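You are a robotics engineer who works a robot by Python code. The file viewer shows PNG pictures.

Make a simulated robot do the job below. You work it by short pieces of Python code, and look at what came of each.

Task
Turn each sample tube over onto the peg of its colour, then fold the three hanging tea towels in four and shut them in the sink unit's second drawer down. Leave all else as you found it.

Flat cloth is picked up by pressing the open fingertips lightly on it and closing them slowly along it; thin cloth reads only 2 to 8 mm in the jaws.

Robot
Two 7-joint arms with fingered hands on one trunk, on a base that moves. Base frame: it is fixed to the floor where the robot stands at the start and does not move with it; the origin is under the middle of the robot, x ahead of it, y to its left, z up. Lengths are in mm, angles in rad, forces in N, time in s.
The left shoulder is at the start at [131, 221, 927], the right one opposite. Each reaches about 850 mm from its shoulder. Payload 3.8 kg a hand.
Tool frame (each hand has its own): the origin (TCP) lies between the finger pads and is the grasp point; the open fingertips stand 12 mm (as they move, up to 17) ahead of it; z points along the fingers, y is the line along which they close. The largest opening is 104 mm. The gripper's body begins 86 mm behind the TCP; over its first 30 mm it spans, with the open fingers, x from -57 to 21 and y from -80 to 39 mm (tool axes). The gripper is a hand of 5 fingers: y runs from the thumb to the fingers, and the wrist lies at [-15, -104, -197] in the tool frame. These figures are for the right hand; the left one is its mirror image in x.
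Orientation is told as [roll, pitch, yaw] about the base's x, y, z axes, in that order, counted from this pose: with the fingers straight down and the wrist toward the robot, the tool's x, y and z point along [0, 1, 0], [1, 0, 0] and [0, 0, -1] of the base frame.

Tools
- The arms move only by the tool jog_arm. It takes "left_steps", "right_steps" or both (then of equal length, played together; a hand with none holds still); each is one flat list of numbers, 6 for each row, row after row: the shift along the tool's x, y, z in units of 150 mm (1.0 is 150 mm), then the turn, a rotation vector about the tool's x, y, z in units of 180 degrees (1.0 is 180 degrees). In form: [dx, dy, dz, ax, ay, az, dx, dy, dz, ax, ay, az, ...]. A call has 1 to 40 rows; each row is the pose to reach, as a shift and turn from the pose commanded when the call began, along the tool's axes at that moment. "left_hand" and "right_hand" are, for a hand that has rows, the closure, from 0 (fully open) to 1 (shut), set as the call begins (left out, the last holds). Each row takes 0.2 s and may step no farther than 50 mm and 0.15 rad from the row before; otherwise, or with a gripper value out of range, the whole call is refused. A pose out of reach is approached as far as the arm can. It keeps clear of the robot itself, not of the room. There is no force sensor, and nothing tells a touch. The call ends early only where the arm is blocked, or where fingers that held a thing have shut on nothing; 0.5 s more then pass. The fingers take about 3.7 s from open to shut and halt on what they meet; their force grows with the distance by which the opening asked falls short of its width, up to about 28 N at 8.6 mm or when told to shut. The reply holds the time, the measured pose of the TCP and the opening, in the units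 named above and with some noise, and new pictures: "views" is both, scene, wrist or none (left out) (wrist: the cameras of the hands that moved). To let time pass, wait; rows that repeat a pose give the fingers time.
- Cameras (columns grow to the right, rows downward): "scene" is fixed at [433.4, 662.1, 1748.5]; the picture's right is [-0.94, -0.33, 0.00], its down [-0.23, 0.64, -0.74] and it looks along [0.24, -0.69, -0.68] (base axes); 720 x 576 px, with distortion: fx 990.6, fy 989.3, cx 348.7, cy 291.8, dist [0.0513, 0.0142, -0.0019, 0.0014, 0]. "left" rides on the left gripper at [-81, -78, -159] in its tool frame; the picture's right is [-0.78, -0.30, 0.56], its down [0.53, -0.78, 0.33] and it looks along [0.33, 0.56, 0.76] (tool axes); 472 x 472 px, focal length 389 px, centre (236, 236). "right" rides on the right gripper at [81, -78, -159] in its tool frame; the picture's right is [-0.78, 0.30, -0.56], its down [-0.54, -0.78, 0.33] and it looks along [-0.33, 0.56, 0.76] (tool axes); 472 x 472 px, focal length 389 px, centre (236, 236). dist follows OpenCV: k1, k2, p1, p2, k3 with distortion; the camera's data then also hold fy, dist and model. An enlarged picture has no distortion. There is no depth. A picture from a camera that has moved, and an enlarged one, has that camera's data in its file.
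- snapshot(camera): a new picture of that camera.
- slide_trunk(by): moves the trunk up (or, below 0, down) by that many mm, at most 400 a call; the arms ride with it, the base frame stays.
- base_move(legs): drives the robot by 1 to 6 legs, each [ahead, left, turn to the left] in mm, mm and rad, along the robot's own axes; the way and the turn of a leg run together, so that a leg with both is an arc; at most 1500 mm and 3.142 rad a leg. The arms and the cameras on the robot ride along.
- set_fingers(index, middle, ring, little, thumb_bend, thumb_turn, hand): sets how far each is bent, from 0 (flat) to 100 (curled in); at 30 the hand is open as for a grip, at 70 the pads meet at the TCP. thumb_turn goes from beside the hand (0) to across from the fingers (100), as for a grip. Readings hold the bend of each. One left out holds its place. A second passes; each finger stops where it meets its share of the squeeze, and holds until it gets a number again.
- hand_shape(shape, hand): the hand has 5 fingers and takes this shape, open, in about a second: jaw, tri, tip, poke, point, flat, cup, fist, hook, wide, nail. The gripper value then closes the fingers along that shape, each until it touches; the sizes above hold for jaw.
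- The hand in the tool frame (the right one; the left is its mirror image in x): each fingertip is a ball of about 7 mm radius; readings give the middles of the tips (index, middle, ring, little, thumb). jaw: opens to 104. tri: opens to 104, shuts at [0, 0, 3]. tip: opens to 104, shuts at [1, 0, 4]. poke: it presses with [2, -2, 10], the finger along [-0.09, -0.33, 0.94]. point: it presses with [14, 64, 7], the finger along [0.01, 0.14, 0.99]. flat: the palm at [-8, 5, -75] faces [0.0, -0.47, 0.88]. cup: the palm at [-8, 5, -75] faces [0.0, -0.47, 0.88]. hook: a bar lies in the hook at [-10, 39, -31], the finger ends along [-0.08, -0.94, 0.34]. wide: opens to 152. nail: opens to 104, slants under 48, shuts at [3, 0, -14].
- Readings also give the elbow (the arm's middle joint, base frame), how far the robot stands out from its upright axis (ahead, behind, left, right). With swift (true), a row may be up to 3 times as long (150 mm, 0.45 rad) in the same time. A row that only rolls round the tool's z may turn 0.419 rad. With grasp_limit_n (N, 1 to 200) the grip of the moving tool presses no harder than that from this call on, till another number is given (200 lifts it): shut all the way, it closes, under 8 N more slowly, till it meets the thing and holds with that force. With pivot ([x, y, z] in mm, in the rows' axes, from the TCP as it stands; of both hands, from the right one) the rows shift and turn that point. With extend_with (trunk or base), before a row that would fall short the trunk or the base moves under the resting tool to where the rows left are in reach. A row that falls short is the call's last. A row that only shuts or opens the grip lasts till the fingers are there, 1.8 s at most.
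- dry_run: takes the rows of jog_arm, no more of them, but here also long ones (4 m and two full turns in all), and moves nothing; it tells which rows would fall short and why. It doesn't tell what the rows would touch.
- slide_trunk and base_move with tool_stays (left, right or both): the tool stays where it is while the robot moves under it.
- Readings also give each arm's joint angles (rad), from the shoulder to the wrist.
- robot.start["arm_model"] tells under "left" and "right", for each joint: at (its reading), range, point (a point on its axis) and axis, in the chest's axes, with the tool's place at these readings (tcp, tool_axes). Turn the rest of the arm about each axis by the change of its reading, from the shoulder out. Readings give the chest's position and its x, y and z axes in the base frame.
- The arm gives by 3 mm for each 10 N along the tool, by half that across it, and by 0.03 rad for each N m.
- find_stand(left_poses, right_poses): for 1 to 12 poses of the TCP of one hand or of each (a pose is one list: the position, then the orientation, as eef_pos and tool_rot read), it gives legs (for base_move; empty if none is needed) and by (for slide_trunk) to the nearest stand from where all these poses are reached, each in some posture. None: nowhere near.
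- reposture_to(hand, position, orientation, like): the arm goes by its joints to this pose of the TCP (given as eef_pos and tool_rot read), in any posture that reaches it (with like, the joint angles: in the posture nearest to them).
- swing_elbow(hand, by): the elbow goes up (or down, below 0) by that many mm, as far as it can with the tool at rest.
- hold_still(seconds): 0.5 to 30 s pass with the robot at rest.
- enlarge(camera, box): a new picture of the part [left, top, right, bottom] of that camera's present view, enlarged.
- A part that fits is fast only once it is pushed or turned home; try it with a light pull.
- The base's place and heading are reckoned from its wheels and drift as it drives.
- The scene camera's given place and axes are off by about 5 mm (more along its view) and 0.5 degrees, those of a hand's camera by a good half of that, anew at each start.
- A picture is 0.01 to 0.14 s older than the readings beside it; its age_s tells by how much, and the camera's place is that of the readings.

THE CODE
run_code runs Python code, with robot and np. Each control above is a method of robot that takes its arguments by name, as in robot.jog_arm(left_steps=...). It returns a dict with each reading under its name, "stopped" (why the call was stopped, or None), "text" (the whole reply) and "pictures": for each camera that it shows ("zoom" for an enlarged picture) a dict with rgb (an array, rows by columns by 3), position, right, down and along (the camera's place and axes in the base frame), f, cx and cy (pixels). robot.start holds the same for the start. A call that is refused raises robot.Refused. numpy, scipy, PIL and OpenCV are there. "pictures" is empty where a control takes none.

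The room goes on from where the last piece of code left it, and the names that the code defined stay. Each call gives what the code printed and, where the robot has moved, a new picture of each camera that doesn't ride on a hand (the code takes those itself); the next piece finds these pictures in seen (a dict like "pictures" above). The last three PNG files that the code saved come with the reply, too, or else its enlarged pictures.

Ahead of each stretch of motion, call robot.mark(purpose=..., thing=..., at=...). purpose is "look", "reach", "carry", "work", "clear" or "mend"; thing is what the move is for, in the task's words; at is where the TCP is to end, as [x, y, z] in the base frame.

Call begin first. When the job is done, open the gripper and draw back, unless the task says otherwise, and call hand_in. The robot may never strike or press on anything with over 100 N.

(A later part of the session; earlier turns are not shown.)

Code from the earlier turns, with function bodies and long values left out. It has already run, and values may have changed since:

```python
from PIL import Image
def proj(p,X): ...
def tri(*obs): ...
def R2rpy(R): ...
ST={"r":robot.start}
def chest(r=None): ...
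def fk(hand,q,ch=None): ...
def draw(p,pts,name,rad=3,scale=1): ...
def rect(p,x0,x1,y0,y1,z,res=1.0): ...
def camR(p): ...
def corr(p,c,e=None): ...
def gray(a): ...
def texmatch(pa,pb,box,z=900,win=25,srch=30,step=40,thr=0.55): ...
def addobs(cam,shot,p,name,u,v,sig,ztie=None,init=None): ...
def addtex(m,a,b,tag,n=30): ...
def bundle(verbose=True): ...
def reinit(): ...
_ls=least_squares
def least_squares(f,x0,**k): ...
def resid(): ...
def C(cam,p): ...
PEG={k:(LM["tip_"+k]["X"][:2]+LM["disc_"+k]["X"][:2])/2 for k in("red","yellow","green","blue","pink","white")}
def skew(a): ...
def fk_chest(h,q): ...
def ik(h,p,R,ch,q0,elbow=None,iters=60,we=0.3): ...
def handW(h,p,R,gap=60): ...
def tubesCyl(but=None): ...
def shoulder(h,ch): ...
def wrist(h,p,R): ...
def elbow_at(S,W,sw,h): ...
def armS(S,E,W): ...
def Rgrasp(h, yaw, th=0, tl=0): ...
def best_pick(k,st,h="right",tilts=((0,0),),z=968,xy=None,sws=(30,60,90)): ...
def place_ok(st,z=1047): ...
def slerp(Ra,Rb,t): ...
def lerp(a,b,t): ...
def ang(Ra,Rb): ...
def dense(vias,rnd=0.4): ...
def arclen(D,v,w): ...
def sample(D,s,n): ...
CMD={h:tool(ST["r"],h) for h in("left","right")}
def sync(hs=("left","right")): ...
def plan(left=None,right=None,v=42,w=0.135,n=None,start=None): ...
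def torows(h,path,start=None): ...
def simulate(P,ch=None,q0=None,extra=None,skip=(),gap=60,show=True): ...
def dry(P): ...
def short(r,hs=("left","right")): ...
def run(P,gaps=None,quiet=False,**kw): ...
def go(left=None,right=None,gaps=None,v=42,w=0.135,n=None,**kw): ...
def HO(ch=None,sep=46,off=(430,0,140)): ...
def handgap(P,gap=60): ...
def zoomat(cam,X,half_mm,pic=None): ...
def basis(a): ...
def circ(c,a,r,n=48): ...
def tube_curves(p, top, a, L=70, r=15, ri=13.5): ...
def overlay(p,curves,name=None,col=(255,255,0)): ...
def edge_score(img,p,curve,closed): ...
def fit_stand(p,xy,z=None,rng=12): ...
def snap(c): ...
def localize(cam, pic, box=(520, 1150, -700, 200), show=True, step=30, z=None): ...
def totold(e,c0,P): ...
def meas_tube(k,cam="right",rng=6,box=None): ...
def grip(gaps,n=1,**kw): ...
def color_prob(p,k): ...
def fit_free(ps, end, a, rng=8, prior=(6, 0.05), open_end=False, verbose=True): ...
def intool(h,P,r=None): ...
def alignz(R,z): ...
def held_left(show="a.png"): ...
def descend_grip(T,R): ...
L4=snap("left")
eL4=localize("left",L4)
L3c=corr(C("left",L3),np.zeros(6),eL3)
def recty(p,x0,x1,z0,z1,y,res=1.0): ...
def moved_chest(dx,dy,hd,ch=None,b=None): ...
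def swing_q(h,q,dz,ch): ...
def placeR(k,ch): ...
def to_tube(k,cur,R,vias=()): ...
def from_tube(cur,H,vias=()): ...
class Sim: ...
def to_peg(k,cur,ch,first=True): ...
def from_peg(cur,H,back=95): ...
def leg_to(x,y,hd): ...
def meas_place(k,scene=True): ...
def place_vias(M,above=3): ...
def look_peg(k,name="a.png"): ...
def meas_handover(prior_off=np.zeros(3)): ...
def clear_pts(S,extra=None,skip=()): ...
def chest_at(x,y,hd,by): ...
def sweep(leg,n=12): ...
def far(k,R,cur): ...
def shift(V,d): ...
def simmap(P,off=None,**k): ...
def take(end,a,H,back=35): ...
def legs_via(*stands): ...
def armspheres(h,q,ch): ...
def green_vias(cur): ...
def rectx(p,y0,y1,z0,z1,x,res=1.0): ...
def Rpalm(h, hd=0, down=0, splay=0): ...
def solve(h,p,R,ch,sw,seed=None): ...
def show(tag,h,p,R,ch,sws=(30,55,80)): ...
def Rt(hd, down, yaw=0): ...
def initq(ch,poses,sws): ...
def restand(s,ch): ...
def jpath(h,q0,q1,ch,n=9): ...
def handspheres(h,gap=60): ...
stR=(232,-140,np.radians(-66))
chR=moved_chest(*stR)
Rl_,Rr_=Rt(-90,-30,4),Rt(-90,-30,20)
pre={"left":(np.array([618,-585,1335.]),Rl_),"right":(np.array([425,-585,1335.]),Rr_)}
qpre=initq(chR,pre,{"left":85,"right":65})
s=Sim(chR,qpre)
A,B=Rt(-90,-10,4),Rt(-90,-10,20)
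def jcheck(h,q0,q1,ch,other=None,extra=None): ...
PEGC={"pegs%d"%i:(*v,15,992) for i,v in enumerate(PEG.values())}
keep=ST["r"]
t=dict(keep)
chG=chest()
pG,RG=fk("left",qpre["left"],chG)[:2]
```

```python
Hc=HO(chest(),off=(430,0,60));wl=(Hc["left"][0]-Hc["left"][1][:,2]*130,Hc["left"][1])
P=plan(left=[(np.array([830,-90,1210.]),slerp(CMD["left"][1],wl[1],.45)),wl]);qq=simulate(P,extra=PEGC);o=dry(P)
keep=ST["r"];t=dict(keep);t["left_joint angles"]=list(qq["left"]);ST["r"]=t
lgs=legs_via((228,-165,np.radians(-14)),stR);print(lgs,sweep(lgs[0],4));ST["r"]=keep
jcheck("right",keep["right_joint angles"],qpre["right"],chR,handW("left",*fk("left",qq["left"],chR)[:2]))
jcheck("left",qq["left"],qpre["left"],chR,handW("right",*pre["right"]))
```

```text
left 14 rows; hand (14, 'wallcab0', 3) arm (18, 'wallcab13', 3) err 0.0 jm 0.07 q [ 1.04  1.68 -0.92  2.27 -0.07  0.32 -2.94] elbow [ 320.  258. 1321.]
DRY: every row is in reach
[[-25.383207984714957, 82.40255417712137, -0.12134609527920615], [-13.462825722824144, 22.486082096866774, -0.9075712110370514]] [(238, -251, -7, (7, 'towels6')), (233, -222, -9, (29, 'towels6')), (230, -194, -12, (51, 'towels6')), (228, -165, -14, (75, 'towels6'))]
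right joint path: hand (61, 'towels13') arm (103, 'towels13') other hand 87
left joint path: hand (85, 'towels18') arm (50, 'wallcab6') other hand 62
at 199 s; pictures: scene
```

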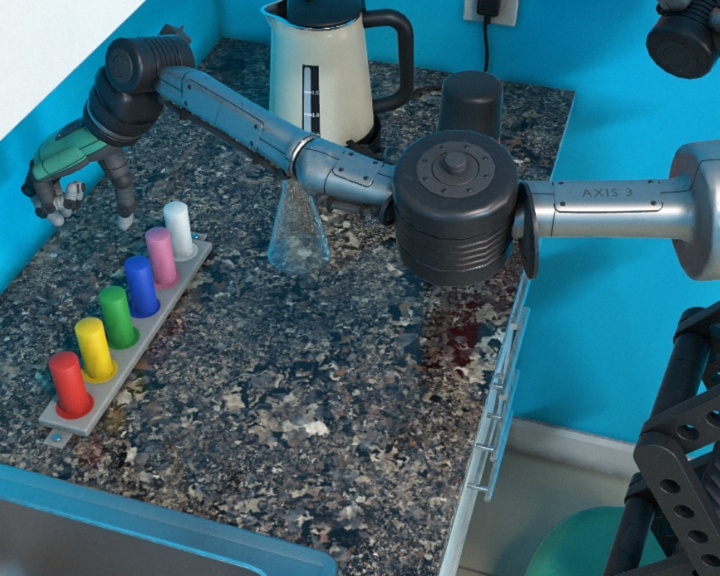

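```python
def jmin(h,q0,q1,ch,other=None,extra=None,n=15):
    m=[]
    for t in np.linspace(0,1,n):
        q=np.array(q0)*(1-t)+np.array(q1)*t;p,R=fk(h,q,ch)[:2];Hs=handW(h,p,R)
        g=999 if other is None else (np.linalg.norm(Hs[:,None,:3]-other[None,:,:3],axis=2)-Hs[:,3][:,None]-other[:,3][None]).min()
        m.append(min(clear_pts(Hs,extra),clear_pts(armspheres(h,q,ch),extra),(round(g),"other")))
    return min(m)
q0=ST["r"]["left_joint angles"];oth=handW("right",*CMD["right"]);out=[]
for x in(600,630):
  for y in(-560,-590):
    for z in(1270,1310):
      for dn in(-15,-30):
        for yw in(-5,5):
          for sw in(70,85):
            q,e=solve("left",np.array([x,y,z]),Rt(-90,dn,yw),chR,sw,qpre["left"])
            if e<1 and q[4]>-2.75 and q[3]<2.35: out.append((jmin("left",q0,q,chG,oth,PEGC,10),clear_pts(armspheres("left",q,chR)),(x,y,z,dn,yw,sw),q))
out.sort(key=lambda a:-min(a[0][0],a[1][0]))
for o in out[:6]:print(o)
```

```text
((50, 'wallcab2'), (73, 'thermos11'), (630, -560, 1310, -30, -5, 70), array([ 0.54,  1.19, -0.42,  2.22, -2.4 ,  0.51,  0.57]))
((46, 'wallcab2'), (86, 'thermos11'), (630, -560, 1270, -15, -5, 70), array([ 0.65,  1.19, -0.48,  2.2 , -2.13,  0.77,  0.4 ]))
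((43, 'wallcab2'), (70, 'thermos11'), (600, -560, 1310, -30, -5, 70), array([ 0.61,  1.17, -0.51,  2.28, -2.54,  0.58,  0.71]))
((65, 'pegs318'), (43, 'thermos11'), (630, -560, 1270, -30, -5, 70), array([ 0.41,  1.17, -0.4 ,  2.21, -2.53,  0.44,  0.61]))
((43, 'wallcab2'), (70, 'thermos11'), (630, -560, 1310, -30, 5, 70), array([ 0.64,  1.16, -0.54,  2.28, -2.71,  0.7 ,  0.95]))
((42, 'wallcab2'), (71, 'thermos10'), (600, -590, 1270, -15, 5, 70), array([ 0.96,  1.04, -0.82,  2.21, -2.5 ,  0.97,  0.83]))
at 199 s; pictures: none, as the robot has not moved
```

```python
def repost(h,q,ch=None):
    p,R=fk(h,q,ch or chest())[:2]
    r=robot.reposture_to(hand=h,position=[float(x) for x in p],orientation=[float(x) for x in R2rpy(R)],like=[float(x) for x in q])
    short(r,[h]);CMD[h]=(p,R)
    if r["stopped"]: sync([h])
    return r
qL=out[0][3]
robot.mark(purpose="reach",thing="red tea towel",at=[630,-722,1383])
r=repost("left",qL)
lgs=legs_via((228,-165,np.radians(-14)),stR);print(sweep(lgs[0],4))
r=robot.base_move(legs=lgs);short(r);sync()
L12=snap("left");R12=snap("right")
jcheck("right",r["right_joint angles"],qpre["right"],chest(),handW("left",*CMD["left"]))
```

```text
t 202.4 stopped None chest [215.9, -247.5, 1302.1] base [237.9, -250.6, -0.123]
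   left [803.4, -126.2, 1309.8] [-3.051, 1.051, -0.536] gap 57.6 elb [397.0, 226.1, 1222.0] q [0.592, 1.227, -0.485, 2.217, -2.428, 0.496, 0.625]
[(238, -251, -7, (7, 'towels6')), (233, -222, -9, (29, 'towels6')), (230, -194, -12, (51, 'towels6')), (228, -165, -14, (75, 'towels6'))]
t 205.9 stopped None chest [221.8, -116.6, 1302.3] base [235.8, -137.9, -1.145]
   left [630.9, -555.0, 1309.9] [-3.048, 1.051, -1.555] gap 57.6 elb [720.0, -24.1, 1221.9] q [0.592, 1.227, -0.483, 2.217, -2.429, 0.496, 0.623]
   right [364.6, -569.2, 1413.0] [1.572, 0.108, -1.141] gap 52.2 elb [0.1, -474.0, 1123.0] q [0.735, 0.468, -0.094, 2.162, 1.237, -1.169, 1.588]
right joint path: hand (65, 'towels13') arm (107, 'towels13') other hand 114
at 206 s; pictures: scene, left.png, right.png
```

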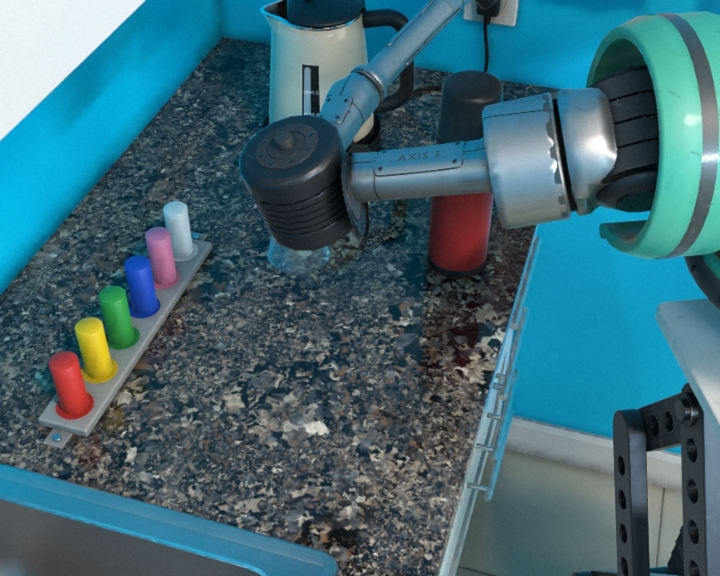

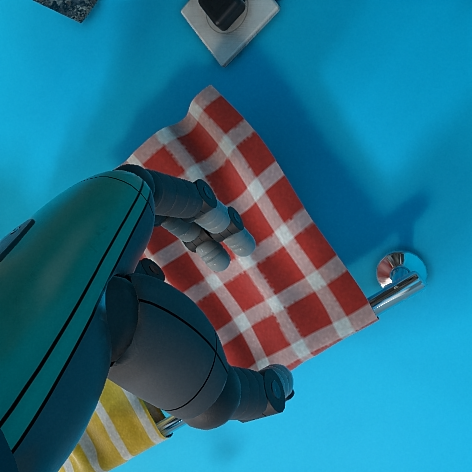

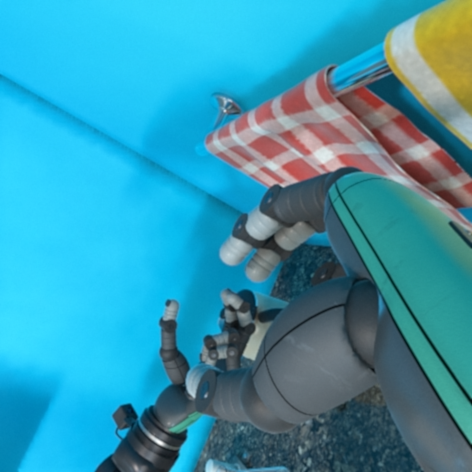

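```python
def Z(cam,box): return C(cam,robot.enlarge(camera=cam,box=box)["pictures"]["zoom"])
zr1=Z("right",[292,30,472,230]);zr2=Z("right",[185,80,285,180]);zl1=Z("left",[320,230,440,350]);zl2=Z("left",[110,60,290,240])
Image.fromarray(np.hstack([zr1["rgb"],zr2["rgb"]])).save("a.png");Image.fromarray(np.hstack([zl1["rgb"],zl2["rgb"]])).save("b.png")
eR=localize("right",R12,(520,1150,-760,0),step=20)
L12c=C("left",L12);R12c=C("right",R12)
Image.fromarray(recty(L12c,250,780,1020,1450,-712,0.75)).save("c.png")
```

```text
right n 24 pose error [ 29.14  14.66 103.67   0.3  103.43  -2.11] med res 0.73
at 206 s; pictures: a.png, b.png, c.png
```

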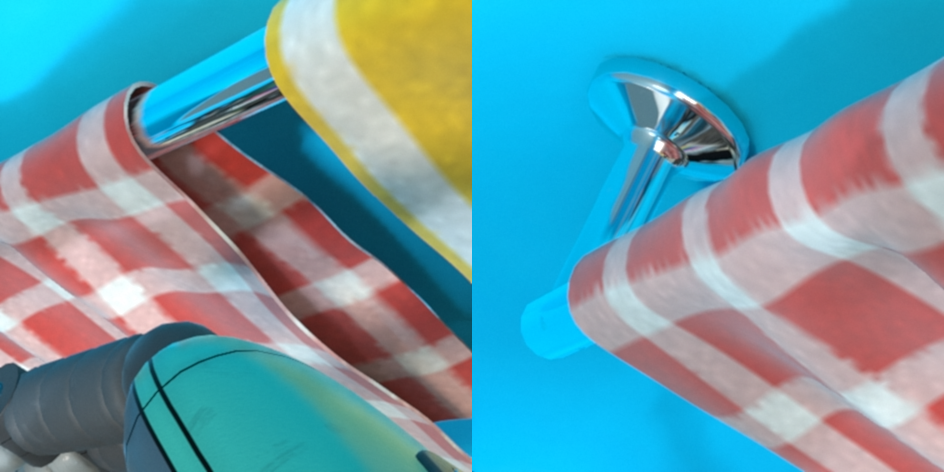

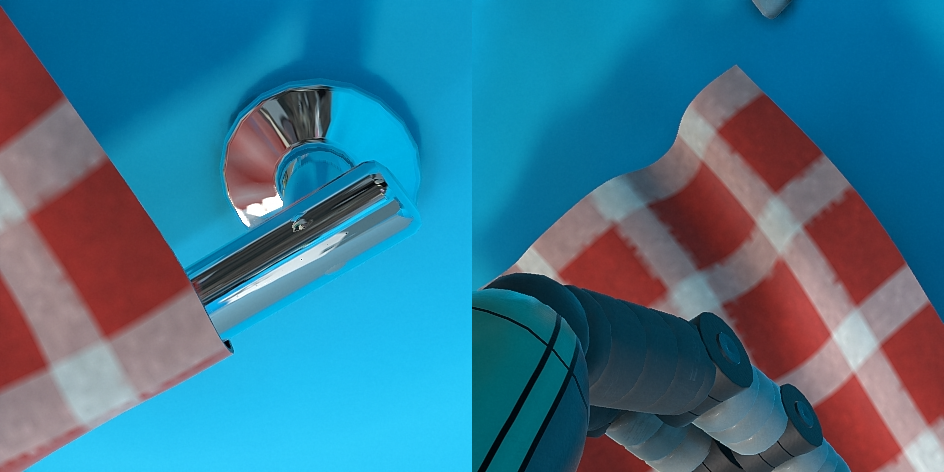

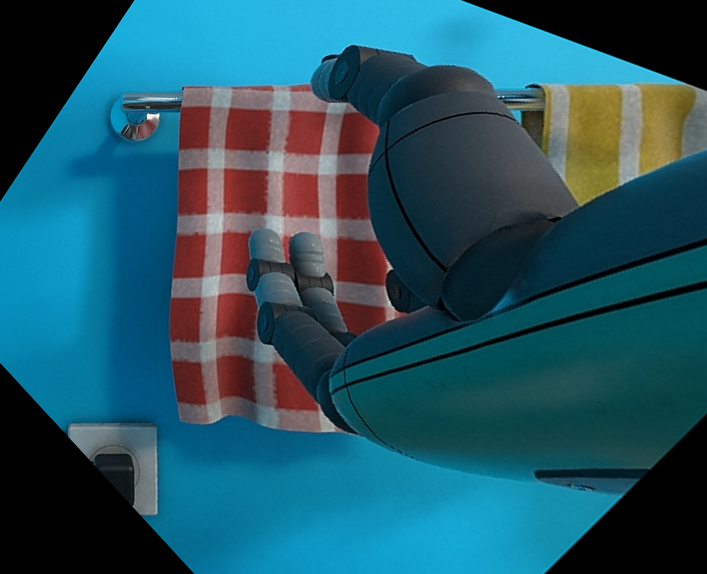

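```python
print("rail end",tri((zl1,396,193),(zr2,70,334)))
print("rosette",tri((zl1,315,180),(zr2,196,125)))
print("red corner",tri((zl2,265,66),(corr(C("left",L4),np.zeros(6),eL4),394,304),(L3c,404,309)))
r=repost("right",qpre["right"])
R13=snap("right");R13c=C("right",R13);L13=snap("left");L13c=C("left",L13)
Image.fromarray(recty(R13c,100,780,1020,1450,-716,0.75)).save("c.png")
```

```text
rail end (array([ 687.22, -739.17, 1385.33]), [4.9, 4.9])
rosette (array([ 666.47, -803.02, 1385.72]), [4.2, 4.2])
red corner (array([ 649.83, -703.3 , 1135.9 ]), [4.9, 3.2, 2.8])
t 210.0 stopped None chest [222.6, -116.3, 1302.9] base [235.8, -138.0, -1.143]
   right [426.2, -580.1, 1335.2] [2.794, 1.044, -1.56] gap 52.2 elb [97.1, -471.9, 1478.1] q [2.281, 0.232, -2.004, 2.128, 0.721, -1.651, -1.213]
at 210 s; pictures: scene, right.png, left.png, c.png
```

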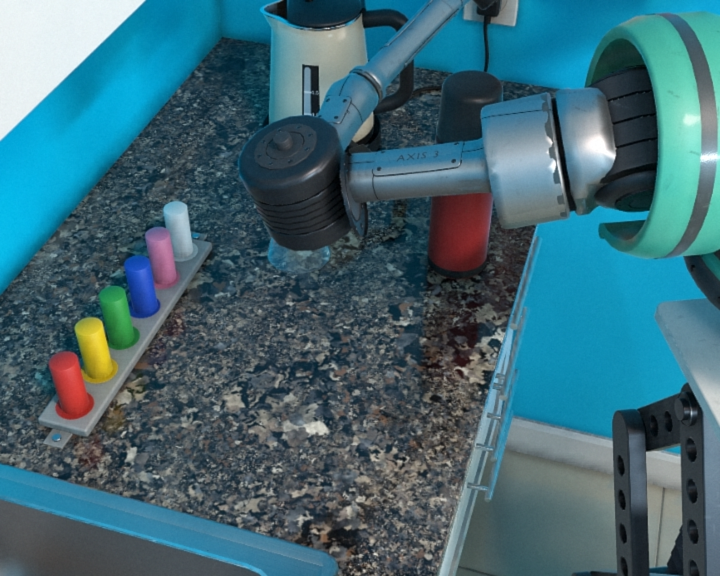

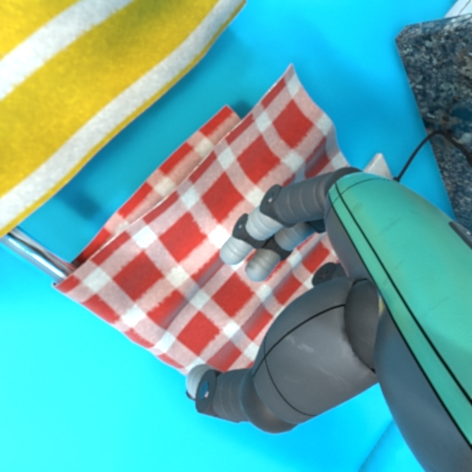

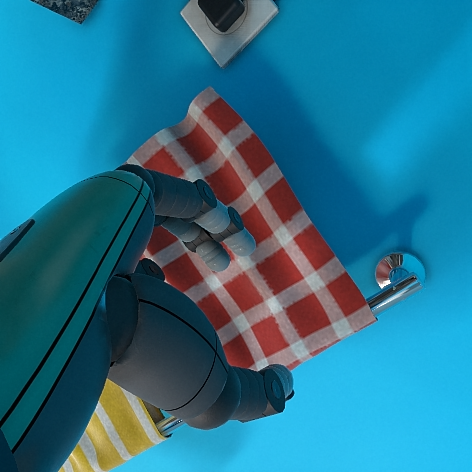

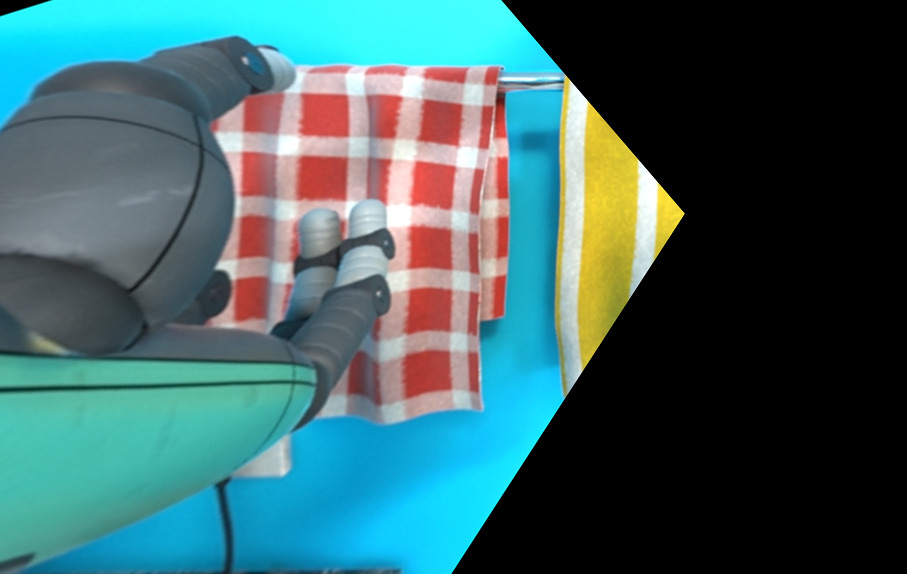

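```python
zr3=Z("right",[20,215,180,375]);zr4=Z("right",[190,40,350,200]);zl3=Z("left",[220,240,400,420]);zl4=Z("left",[110,370,210,470])
Image.fromarray(np.hstack([zr3["rgb"],zr4["rgb"]])).save("a.png");Image.fromarray(np.hstack([zl3["rgb"],zl4["rgb"]])).save("b.png")
ims=[]
for y in(-735,):
    ims+=[recty(zl3,380,700,1270,1420,y,.4),recty(R13c,380,700,1270,1420,y,.4),recty(R12c,380,700,1270,1420,y,.4)]
Image.fromarray(np.vstack(ims)).save("c.png")
```

```text
at 210 s; pictures: a.png, b.png, c.png
```

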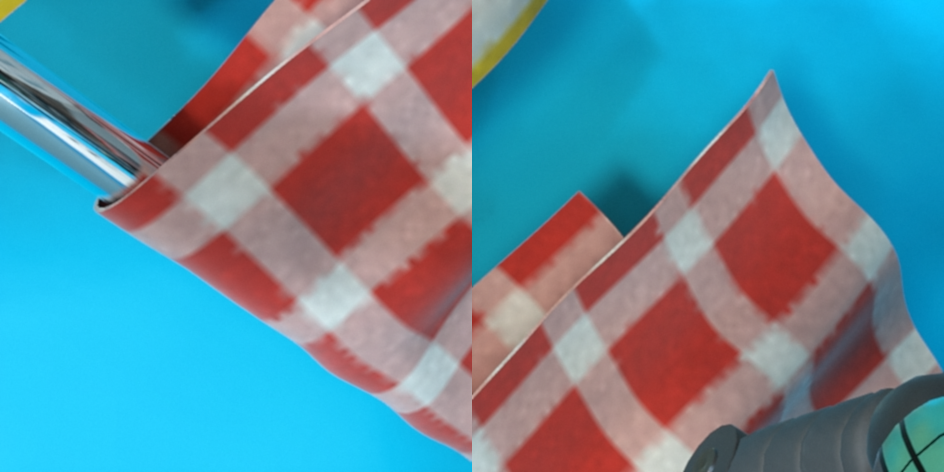

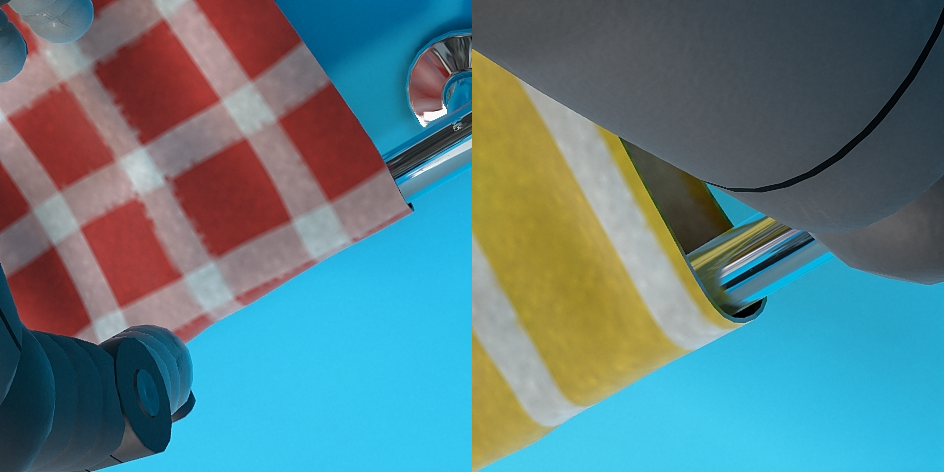

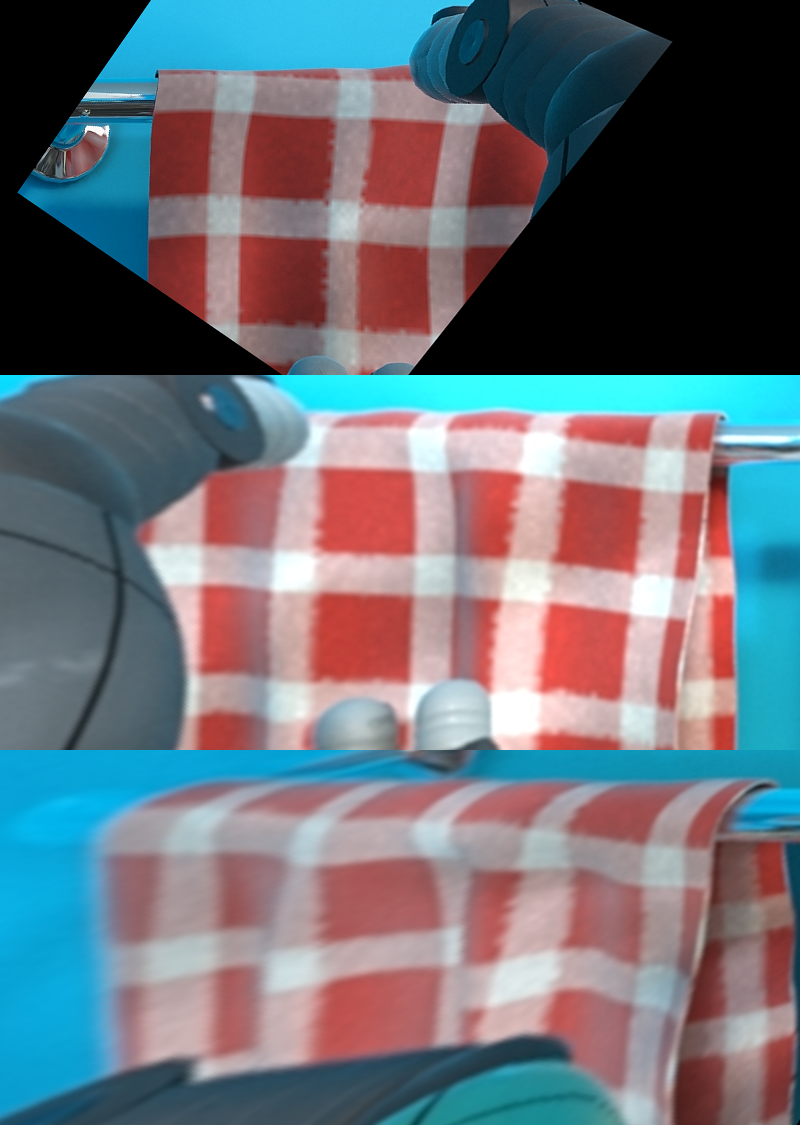

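```python
Rl_,Rr_=Rt(-90,-35,-3),Rt(-90,-35,14)
railL=np.array([615,-736,1381.]);railR=np.array([436,-738,1392.])
near={"left":(railL-Rl_[:,2]*62,Rl_),"right":(railR-Rr_[:,2]*62,Rr_)}
s=Sim(chest())
P=s.go("near",left=[near["left"]],right=[near["right"]],but="all",skip=("towels",));o=dry(P)
s.go("rail",left=[(railL,Rl_)],right=[(railR,Rr_)],but="all",skip=("towels","rwall"))
A,B=Rt(-90,-15,-3),Rt(-90,-15,14)
s.go("off",left=[(railL+[0,170,70],A)],right=[(railR+[0,170,70],B)],but="all",skip=("towels","rwall"))
```

```text
near: left 5 rows; hand (47, 'rwall15', 4) arm (19, 'thermos8', 4) err 0.0 jm 0.33 q [ 0.95  0.7  -0.69  1.77 -2.54  0.58  0.44] elbow [ 682. -172. 1179.]
right 5 rows; hand (43, 'rwall15', 4) arm (211, 'rwall6', 4) err 0.0 jm 0.37 q [ 2.24  0.28 -2.14  1.87  0.57 -1.49 -1.25] elbow [  87. -484. 1464.]
DRY: every row is in reach
rail: left 3 rows; hand (151, 'thermos0', 0) arm (0, 'thermos6', 2) err 0.0 jm 0.34 q [ 1.13  0.56 -0.76  1.54 -2.47  0.58  0.35] elbow [ 665. -224. 1207.]
right 3 rows; hand (254, 'thermos0', 0) arm (258, 'thermos13', 0) err 0.0 jm 0.43 q [ 2.23  0.26 -2.13  1.67  0.59 -1.34 -1.36] elbow [  90. -484. 1463.]
off: left 6 rows; hand (198, 'thermos0', 0) arm (14, 'thermos6', 0) err 0.0 jm 0.43 q [ 1.31  0.93 -0.59  1.99 -1.95  1.25  0.41] elbow [ 722. -137. 1274.]
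right 6 rows; hand (281, 'thermos0', 0) arm (285, 'thermos13', 0) err 0.0 jm 0.37 q [ 2.45  0.23 -1.72  1.79  1.23 -1.63 -1.52] elbow [  84. -436. 1520.]
at 210 s; pictures: scene
```

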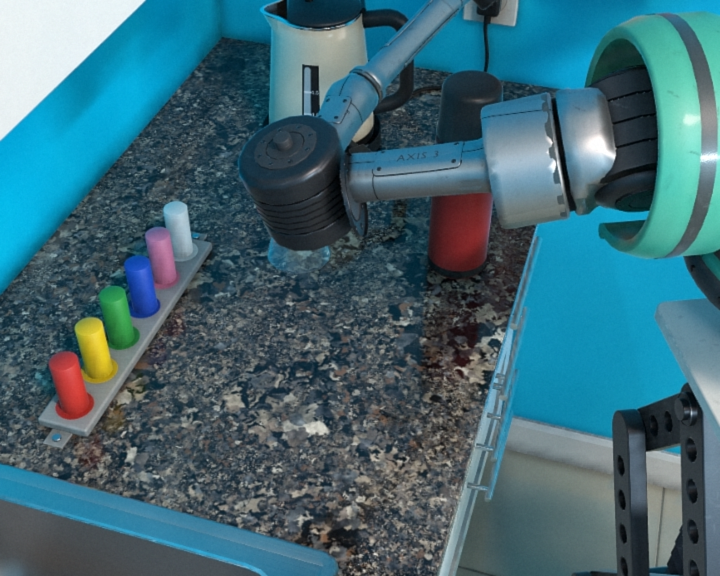

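```python
s=Sim(chest());s.swing("left",85)
P=s.go("near",left=[near["left"]],right=[near["right"]],but="all",skip=("towels",))
s.go("rail",left=[(railL,Rl_)],but="all",skip=("towels","rwall"))
r=robot.swing_elbow(hand="left",by=85);short(r,["left"])
s=Sim(chest());P=s.go("near",left=[near["left"]],right=[near["right"]],but="all",skip=("towels",))
if clear_pts(armspheres("left",s.q["left"],chest()))[0]>40:
    r=go(left=[near["left"]],right=[near["right"]],gaps={"left":44,"right":44},v=30)
    L14=snap("left");R14=snap("right");L14c=C("left",L14);R14c=C("right",R14)
    Image.fromarray(np.vstack([recty(p,380,700,1270,1420,-728,.4) for p in(zl3,L14c,R13c,R14c)])).save("c.png")
```

```text
swing left [ 730.  -16. 1307.] (47, 'wallcab6')
near: left 5 rows; hand (47, 'rwall15', 4) arm (47, 'wallcab6', 0) err 0.1 jm 0.03 q [ 1.46  0.92 -1.37  1.77 -2.83  0.4   1.16] elbow [ 718. -153. 1283.]
right 5 rows; hand (43, 'rwall15', 4) arm (211, 'rwall6', 4) err 0.0 jm 0.37 q [ 2.24  0.28 -2.14  1.87  0.57 -1.49 -1.25] elbow [  87. -484. 1464.]
rail: left 3 rows; hand (151, 'thermos0', 0) arm (97, 'thermos9', 0) err 0.0 jm 0.07 q [ 1.61  0.75 -1.46  1.54 -2.67  0.36  1.07] elbow [ 699. -200. 1311.]
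t 212.0 stopped None chest [221.9, -115.8, 1304.6] base [235.8, -138.0, -1.143]
   left [632.1, -554.4, 1309.4] [-3.044, 1.051, -1.555] gap 57.6 elb [730.1, -16.0, 1302.0] q [1.557, 1.395, -1.541, 2.213, -2.765, 0.351, 1.161]
near: left 5 rows; hand (47, 'rwall15', 4) arm (53, 'wallcab6', 0) err 0.0 jm 0.03 q [ 1.45  0.92 -1.36  1.77 -2.83  0.4   1.15] elbow [ 717. -153. 1282.]
right 5 rows; hand (43, 'rwall15', 4) arm (211, 'rwall6', 4) err 0.0 jm 0.37 q [ 2.24  0.27 -2.14  1.87  0.57 -1.49 -1.25] elbow [  87. -484. 1465.]
t 214.5 stopped None chest [222.4, -116.2, 1302.6] base [235.8, -138.0, -1.143]
   left [618.4, -685.5, 1345.1] [-3.086, 0.957, -1.566] gap 44.5 elb [714.0, -156.0, 1257.2] q [1.316, 0.89, -1.187, 1.773, -2.744, 0.433, 0.972]
   right [420.7, -689.1, 1357.4] [2.896, 0.964, -1.569] gap 44.8 elb [84.0, -484.9, 1463.1] q [2.238, 0.283, -2.129, 1.873, 0.571, -1.492, -1.257]
at 215 s; pictures: scene, left.png, right.png, c.png
```

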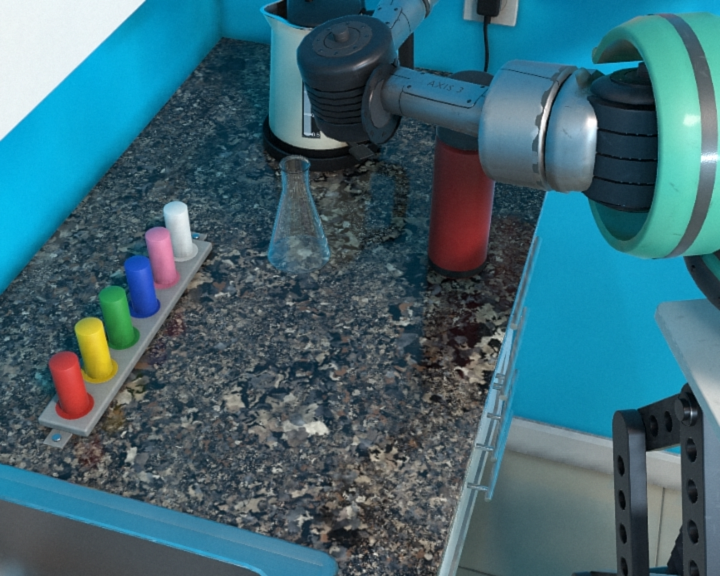

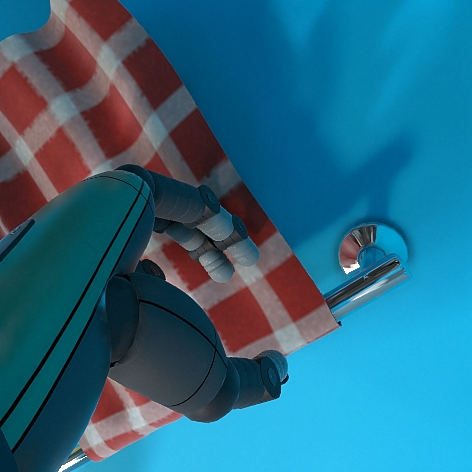

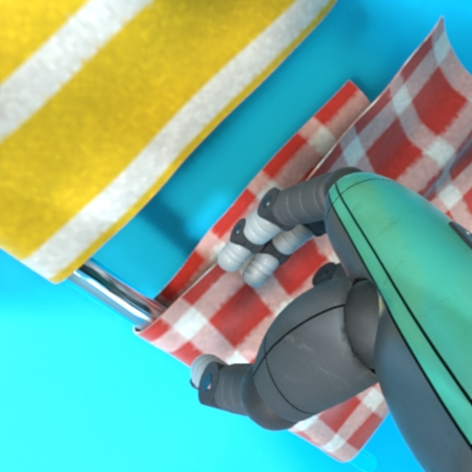

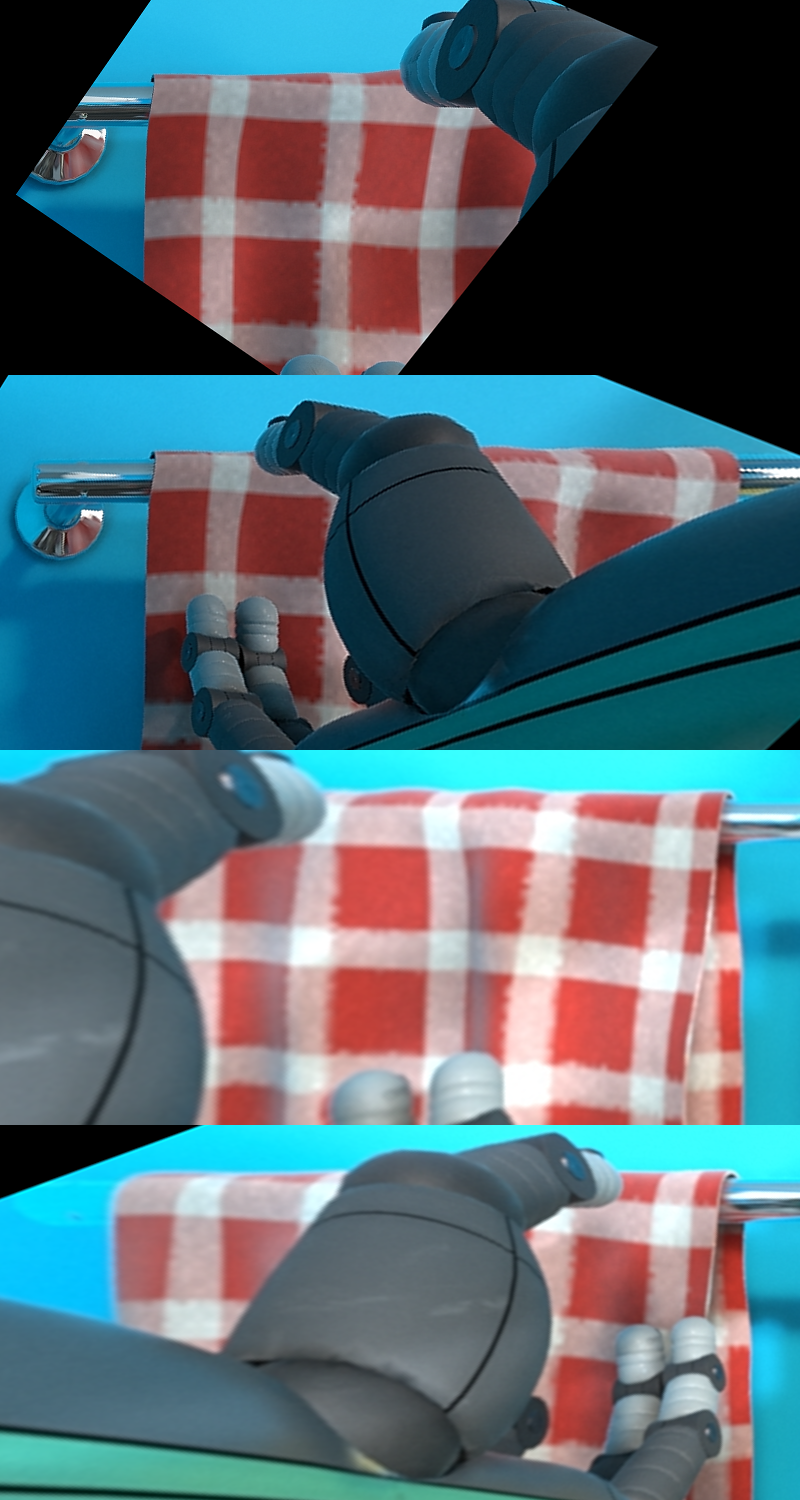

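```python
def rp(p,px,pz,y=-728): return proj(p,[700-.4*px,y,1420-.4*pz])
views={"Lf":(zl3,{1:(229,97),2:(346,99),3:(455,106)}),"Ln":(L14c,{1:(228,97),4:(573,110),5:(693,118)}),
       "Rf":(R13c,{2:(319,72),3:(444,76),4:(555,79),5:(676,95)}),"Rn":(R14c,{1:(193,90),2:(323,82),5:(675,98)})}
def res(x):
    X=x[:15].reshape(5,3);E={"Ln":np.zeros(6),"Lf":x[15:21],"Rn":x[21:27],"Rf":x[21:27]+x[27:33]};o=[x[15:21]/[2,2,2,3,3,3],x[21:27]/[7,7,7,10,10,10],x[27:33]/[1,1,1,2,2,2]]
    for k,(p,d) in views.items():
        pc=corr(p,np.zeros(6),E[k])
        for i,(a,b) in d.items(): o.append((proj(pc,X[i-1])-rp(p,a,b))/(1.2*p["f"]/389))
    return np.concatenate(o)
x0=np.r_[np.array([[608-47*i,-728,1381] for i in range(5)]).ravel(),np.zeros(18)]
sol=_ls(res,x0);print(sol.x[:15].reshape(5,3),sol.x[15:].reshape(3,6),sol.cost)
cov=np.linalg.inv(sol.jac.T@sol.jac);print(np.sqrt(np.diag(cov))[[1,13,22]])
print("#5 in right told",totold(sol.x[21:27],R14c["position"],sol.x[12:15]))
zl5=Z("left",[290,230,420,360]);zr5=Z("right",[60,240,200,380])
Image.fromarray(np.hstack([recty(zl5,600,700,1350,1410,-737,.2),recty(zr5,350,450,1360,1420,-739,.2)])).save("a.png")
```

```text
[[ 610.87 -723.45 1379.49]
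 [ 563.49 -725.98 1380.93]
 [ 517.75 -729.87 1379.43]
 [ 471.43 -727.42 1376.81]
 [ 423.91 -727.08 1372.23]] [[  0.55  -0.2    0.3   -0.25   0.91   0.34]
 [ -5.26   0.53  -6.98  13.9  -13.47   1.77]
 [ -0.11  -0.43  -1.06   1.32   1.36  -0.71]] 10.03724562215263
[6.58 4.04 6.02]
#5 in right told [ 429.32 -727.34 1380.16]
at 215 s; pictures: a.png
```

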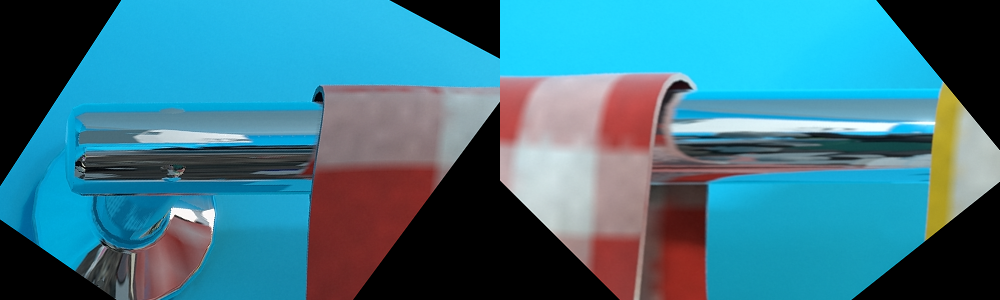

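```python
railL=np.array([617,-736,1380.5]);railR=np.array([436,-739,1392.5])
r=go(left=[(railL-Rl_[:,2]*3,Rl_)],right=[(railR-Rr_[:,2]*3,Rr_)],v=16)
def both(box_l=(110,150,400,440),box_r=(72,150,362,440),name="a.png"):
    a=Z("left",list(box_l));b=Z("right",list(box_r));Image.fromarray(np.hstack([a["rgb"],b["rgb"]])).save(name);return a,b
a,b=both()
ln=lambda c:c+np.outer(np.linspace(-80,80,17),[1,0,0])
Image.fromarray(np.hstack([overlay(a,[ln(railL)]),overlay(b,[ln(railR)])])).save("a.png")
```

```text
t 216.2 stopped None chest [222.6, -116.3, 1302.4] base [235.8, -138.0, -1.143]
   left [617.6, -733.1, 1378.9] [-3.086, 0.957, -1.566] gap 44.5 elb [697.1, -200.8, 1280.7] q [1.463, 0.738, -1.257, 1.552, -2.585, 0.408, 0.848]
   right [435.4, -737.0, 1390.8] [2.896, 0.964, -1.571] gap 44.8 elb [89.0, -484.0, 1463.0] q [2.238, 0.269, -2.128, 1.677, 0.593, -1.342, -1.36]
at 216 s; pictures: scene, a.png
```

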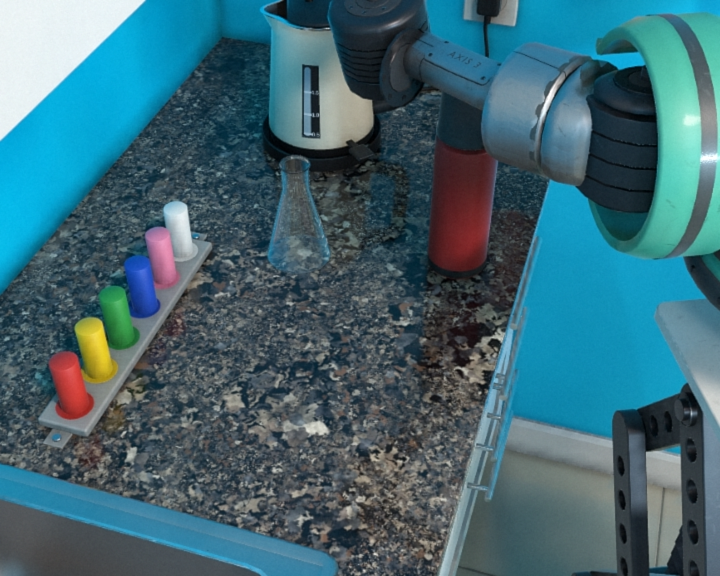

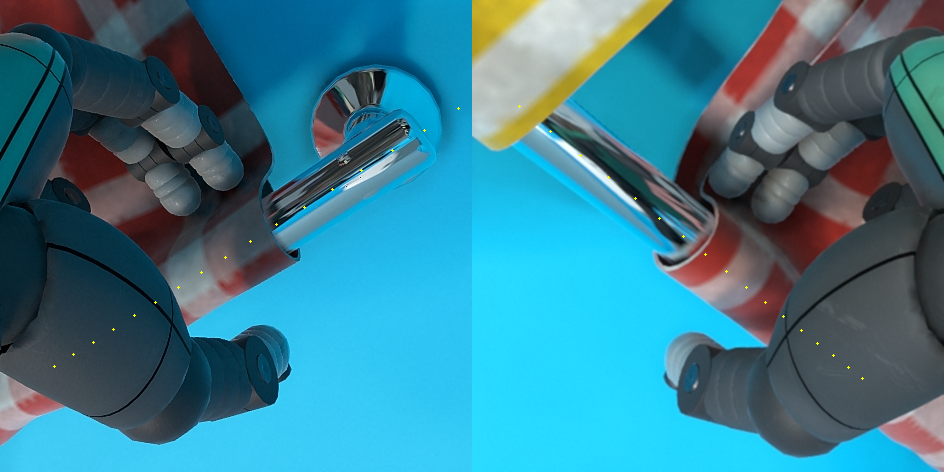

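```python
robot.mark(purpose="work",thing="red tea towel",at=[617,-733,1379])
r=grip({"left":0,"right":0},grasp_limit_n=6);short(r)
a,b=both()
```

```text
t 219.7 None {'left': (10.2, [[-10.0, 16.0, 6.0], [8.0, 15.0, 5.0], [-0.0, -16.0, 5.0]]), 'right': (7.0, [[10.0, 11.0, 6.0], [-8.0, 13.0, 5.0], [-0.0, -18.0, 4.0]])}
t 219.7 stopped None chest [223.4, -118.7, 1302.3] base [235.8, -138.0, -1.143]
   left [617.8, -734.1, 1376.8] [-3.089, 0.965, -1.567] gap 10.2 elb [698.0, -200.0, 1281.1] q [1.463, 0.744, -1.257, 1.562, -2.58, 0.419, 0.848]
   right [435.6, -738.4, 1389.9] [2.896, 0.964, -1.571] gap 7.0 elb [88.0, -483.9, 1462.9] q [2.239, 0.271, -2.128, 1.684, 0.593, -1.346, -1.358]
at 220 s; pictures: scene, a.png
```

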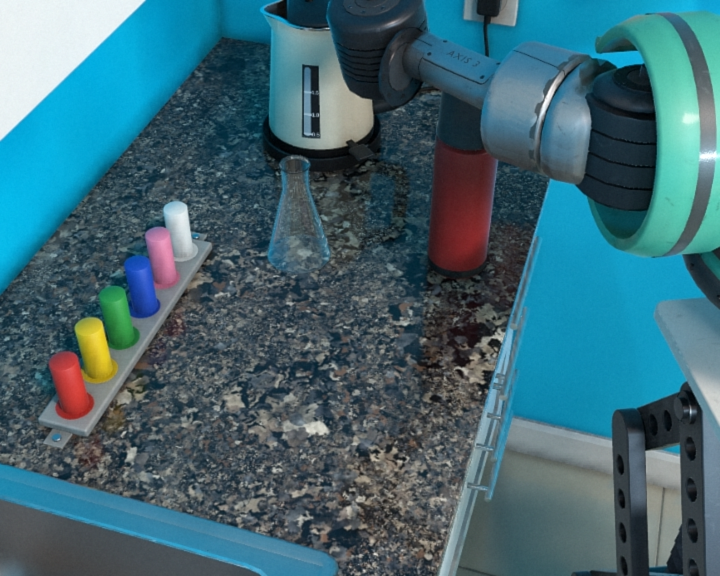

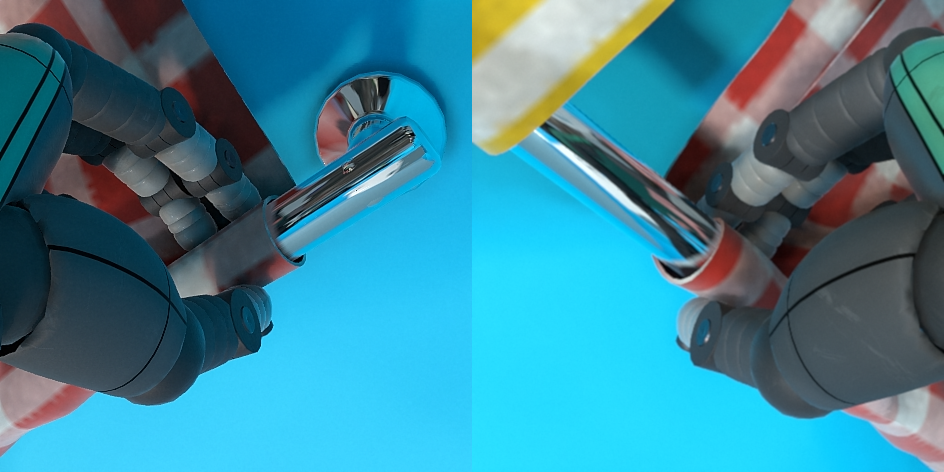

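```python
def lin(h,d,n,R=None):
    p,R0=CMD[h];return [(p+np.array(d)*t,R0 if R is None else slerp(R0,R,t)) for t in np.linspace(0,1,n+1)[1:]]
P={h:lin(h,-CMD[h][1][:,2]*24,12) for h in CMD}
r=run(P,gaps={"left":0,"right":0},grasp_limit_n=9)
print({h:np.round(r[h+"_fingertips"])[[0,1,4]].tolist() for h in CMD})
a,b=both()
```

```text
t 224.3 stopped None chest [222.5, -116.4, 1302.0] base [235.8, -138.0, -1.143]
   left [618.3, -713.8, 1365.7] [-3.089, 0.958, -1.569] gap 0.6 elb [705.9, -182.1, 1272.0] q [1.415, 0.806, -1.239, 1.646, -2.644, 0.417, 0.904]
   right [429.6, -717.3, 1377.3] [2.897, 0.964, -1.569] gap 0.3 elb [86.1, -485.2, 1463.1] q [2.238, 0.278, -2.126, 1.759, 0.581, -1.405, -1.318]
{'left': [[-9.0, 4.0, 4.0], [8.0, 7.0, 4.0], [-1.0, -9.0, 2.0]], 'right': [[10.0, 4.0, 4.0], [-9.0, 6.0, 2.0], [-0.0, -8.0, 2.0]]}
at 224 s; pictures: scene, a.png
```

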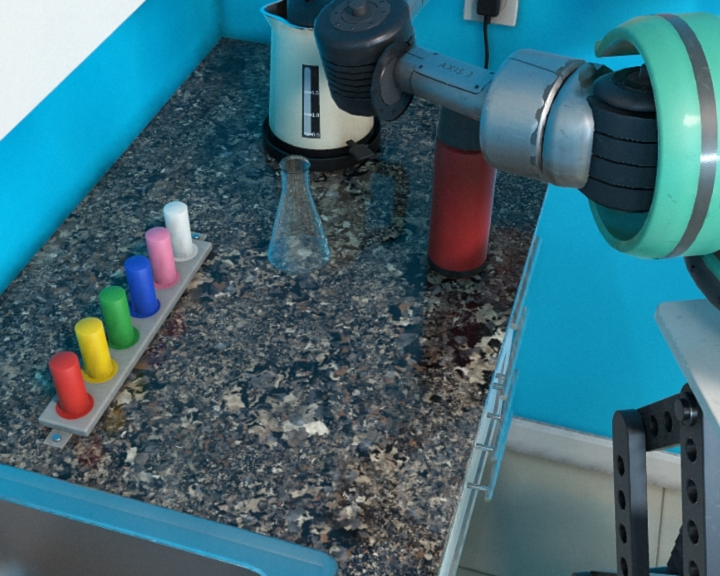

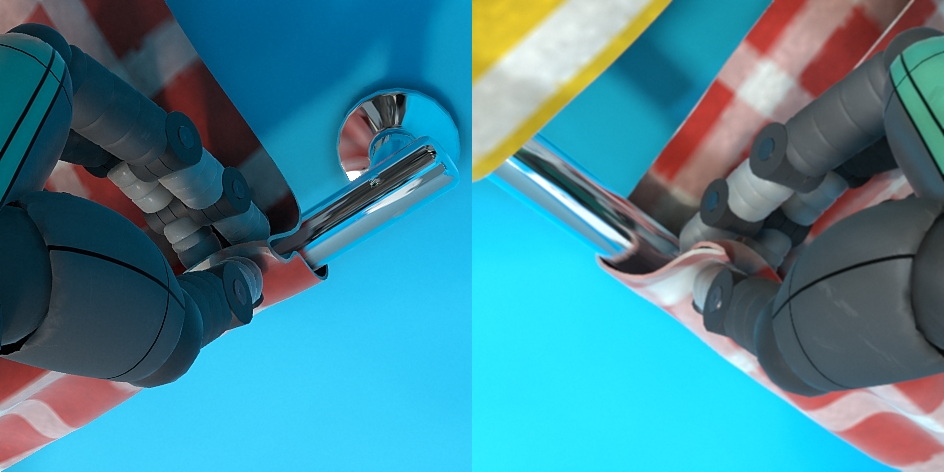

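```python
robot.mark(purpose="carry",thing="red tea towel",at=[618,-560,1450])
r=go(left=[(CMD["left"][0]+[0,45,18],Rl_)],right=[(CMD["right"][0]+[0,45,18],Rr_)],gaps={"left":0,"right":0},v=12,grasp_limit_n=16)
print({h:np.round(r[h+"_fingertips"])[[0,1,4]].tolist() for h in CMD})
a,b=both((60,50,472,462),(0,50,412,462))
```

```text
t 226.0 stopped None chest [222.4, -116.5, 1302.0] base [235.8, -138.0, -1.143]
   left [618.0, -669.1, 1383.3] [-3.087, 0.96, -1.568] gap 0.3 elb [719.9, -144.9, 1278.0] q [1.412, 0.941, -1.201, 1.827, -2.599, 0.48, 0.908]
   right [429.4, -673.1, 1396.0] [2.897, 0.964, -1.569] gap 0.0 elb [85.9, -472.1, 1480.1] q [2.307, 0.264, -2.073, 1.855, 0.66, -1.497, -1.319]
{'left': [[-8.0, 6.0, 4.0], [11.0, 7.0, 4.0], [-0.0, -8.0, 2.0]], 'right': [[9.0, 4.0, 4.0], [-9.0, 5.0, 3.0], [1.0, -8.0, 2.0]]}
at 226 s; pictures: scene, a.png
```

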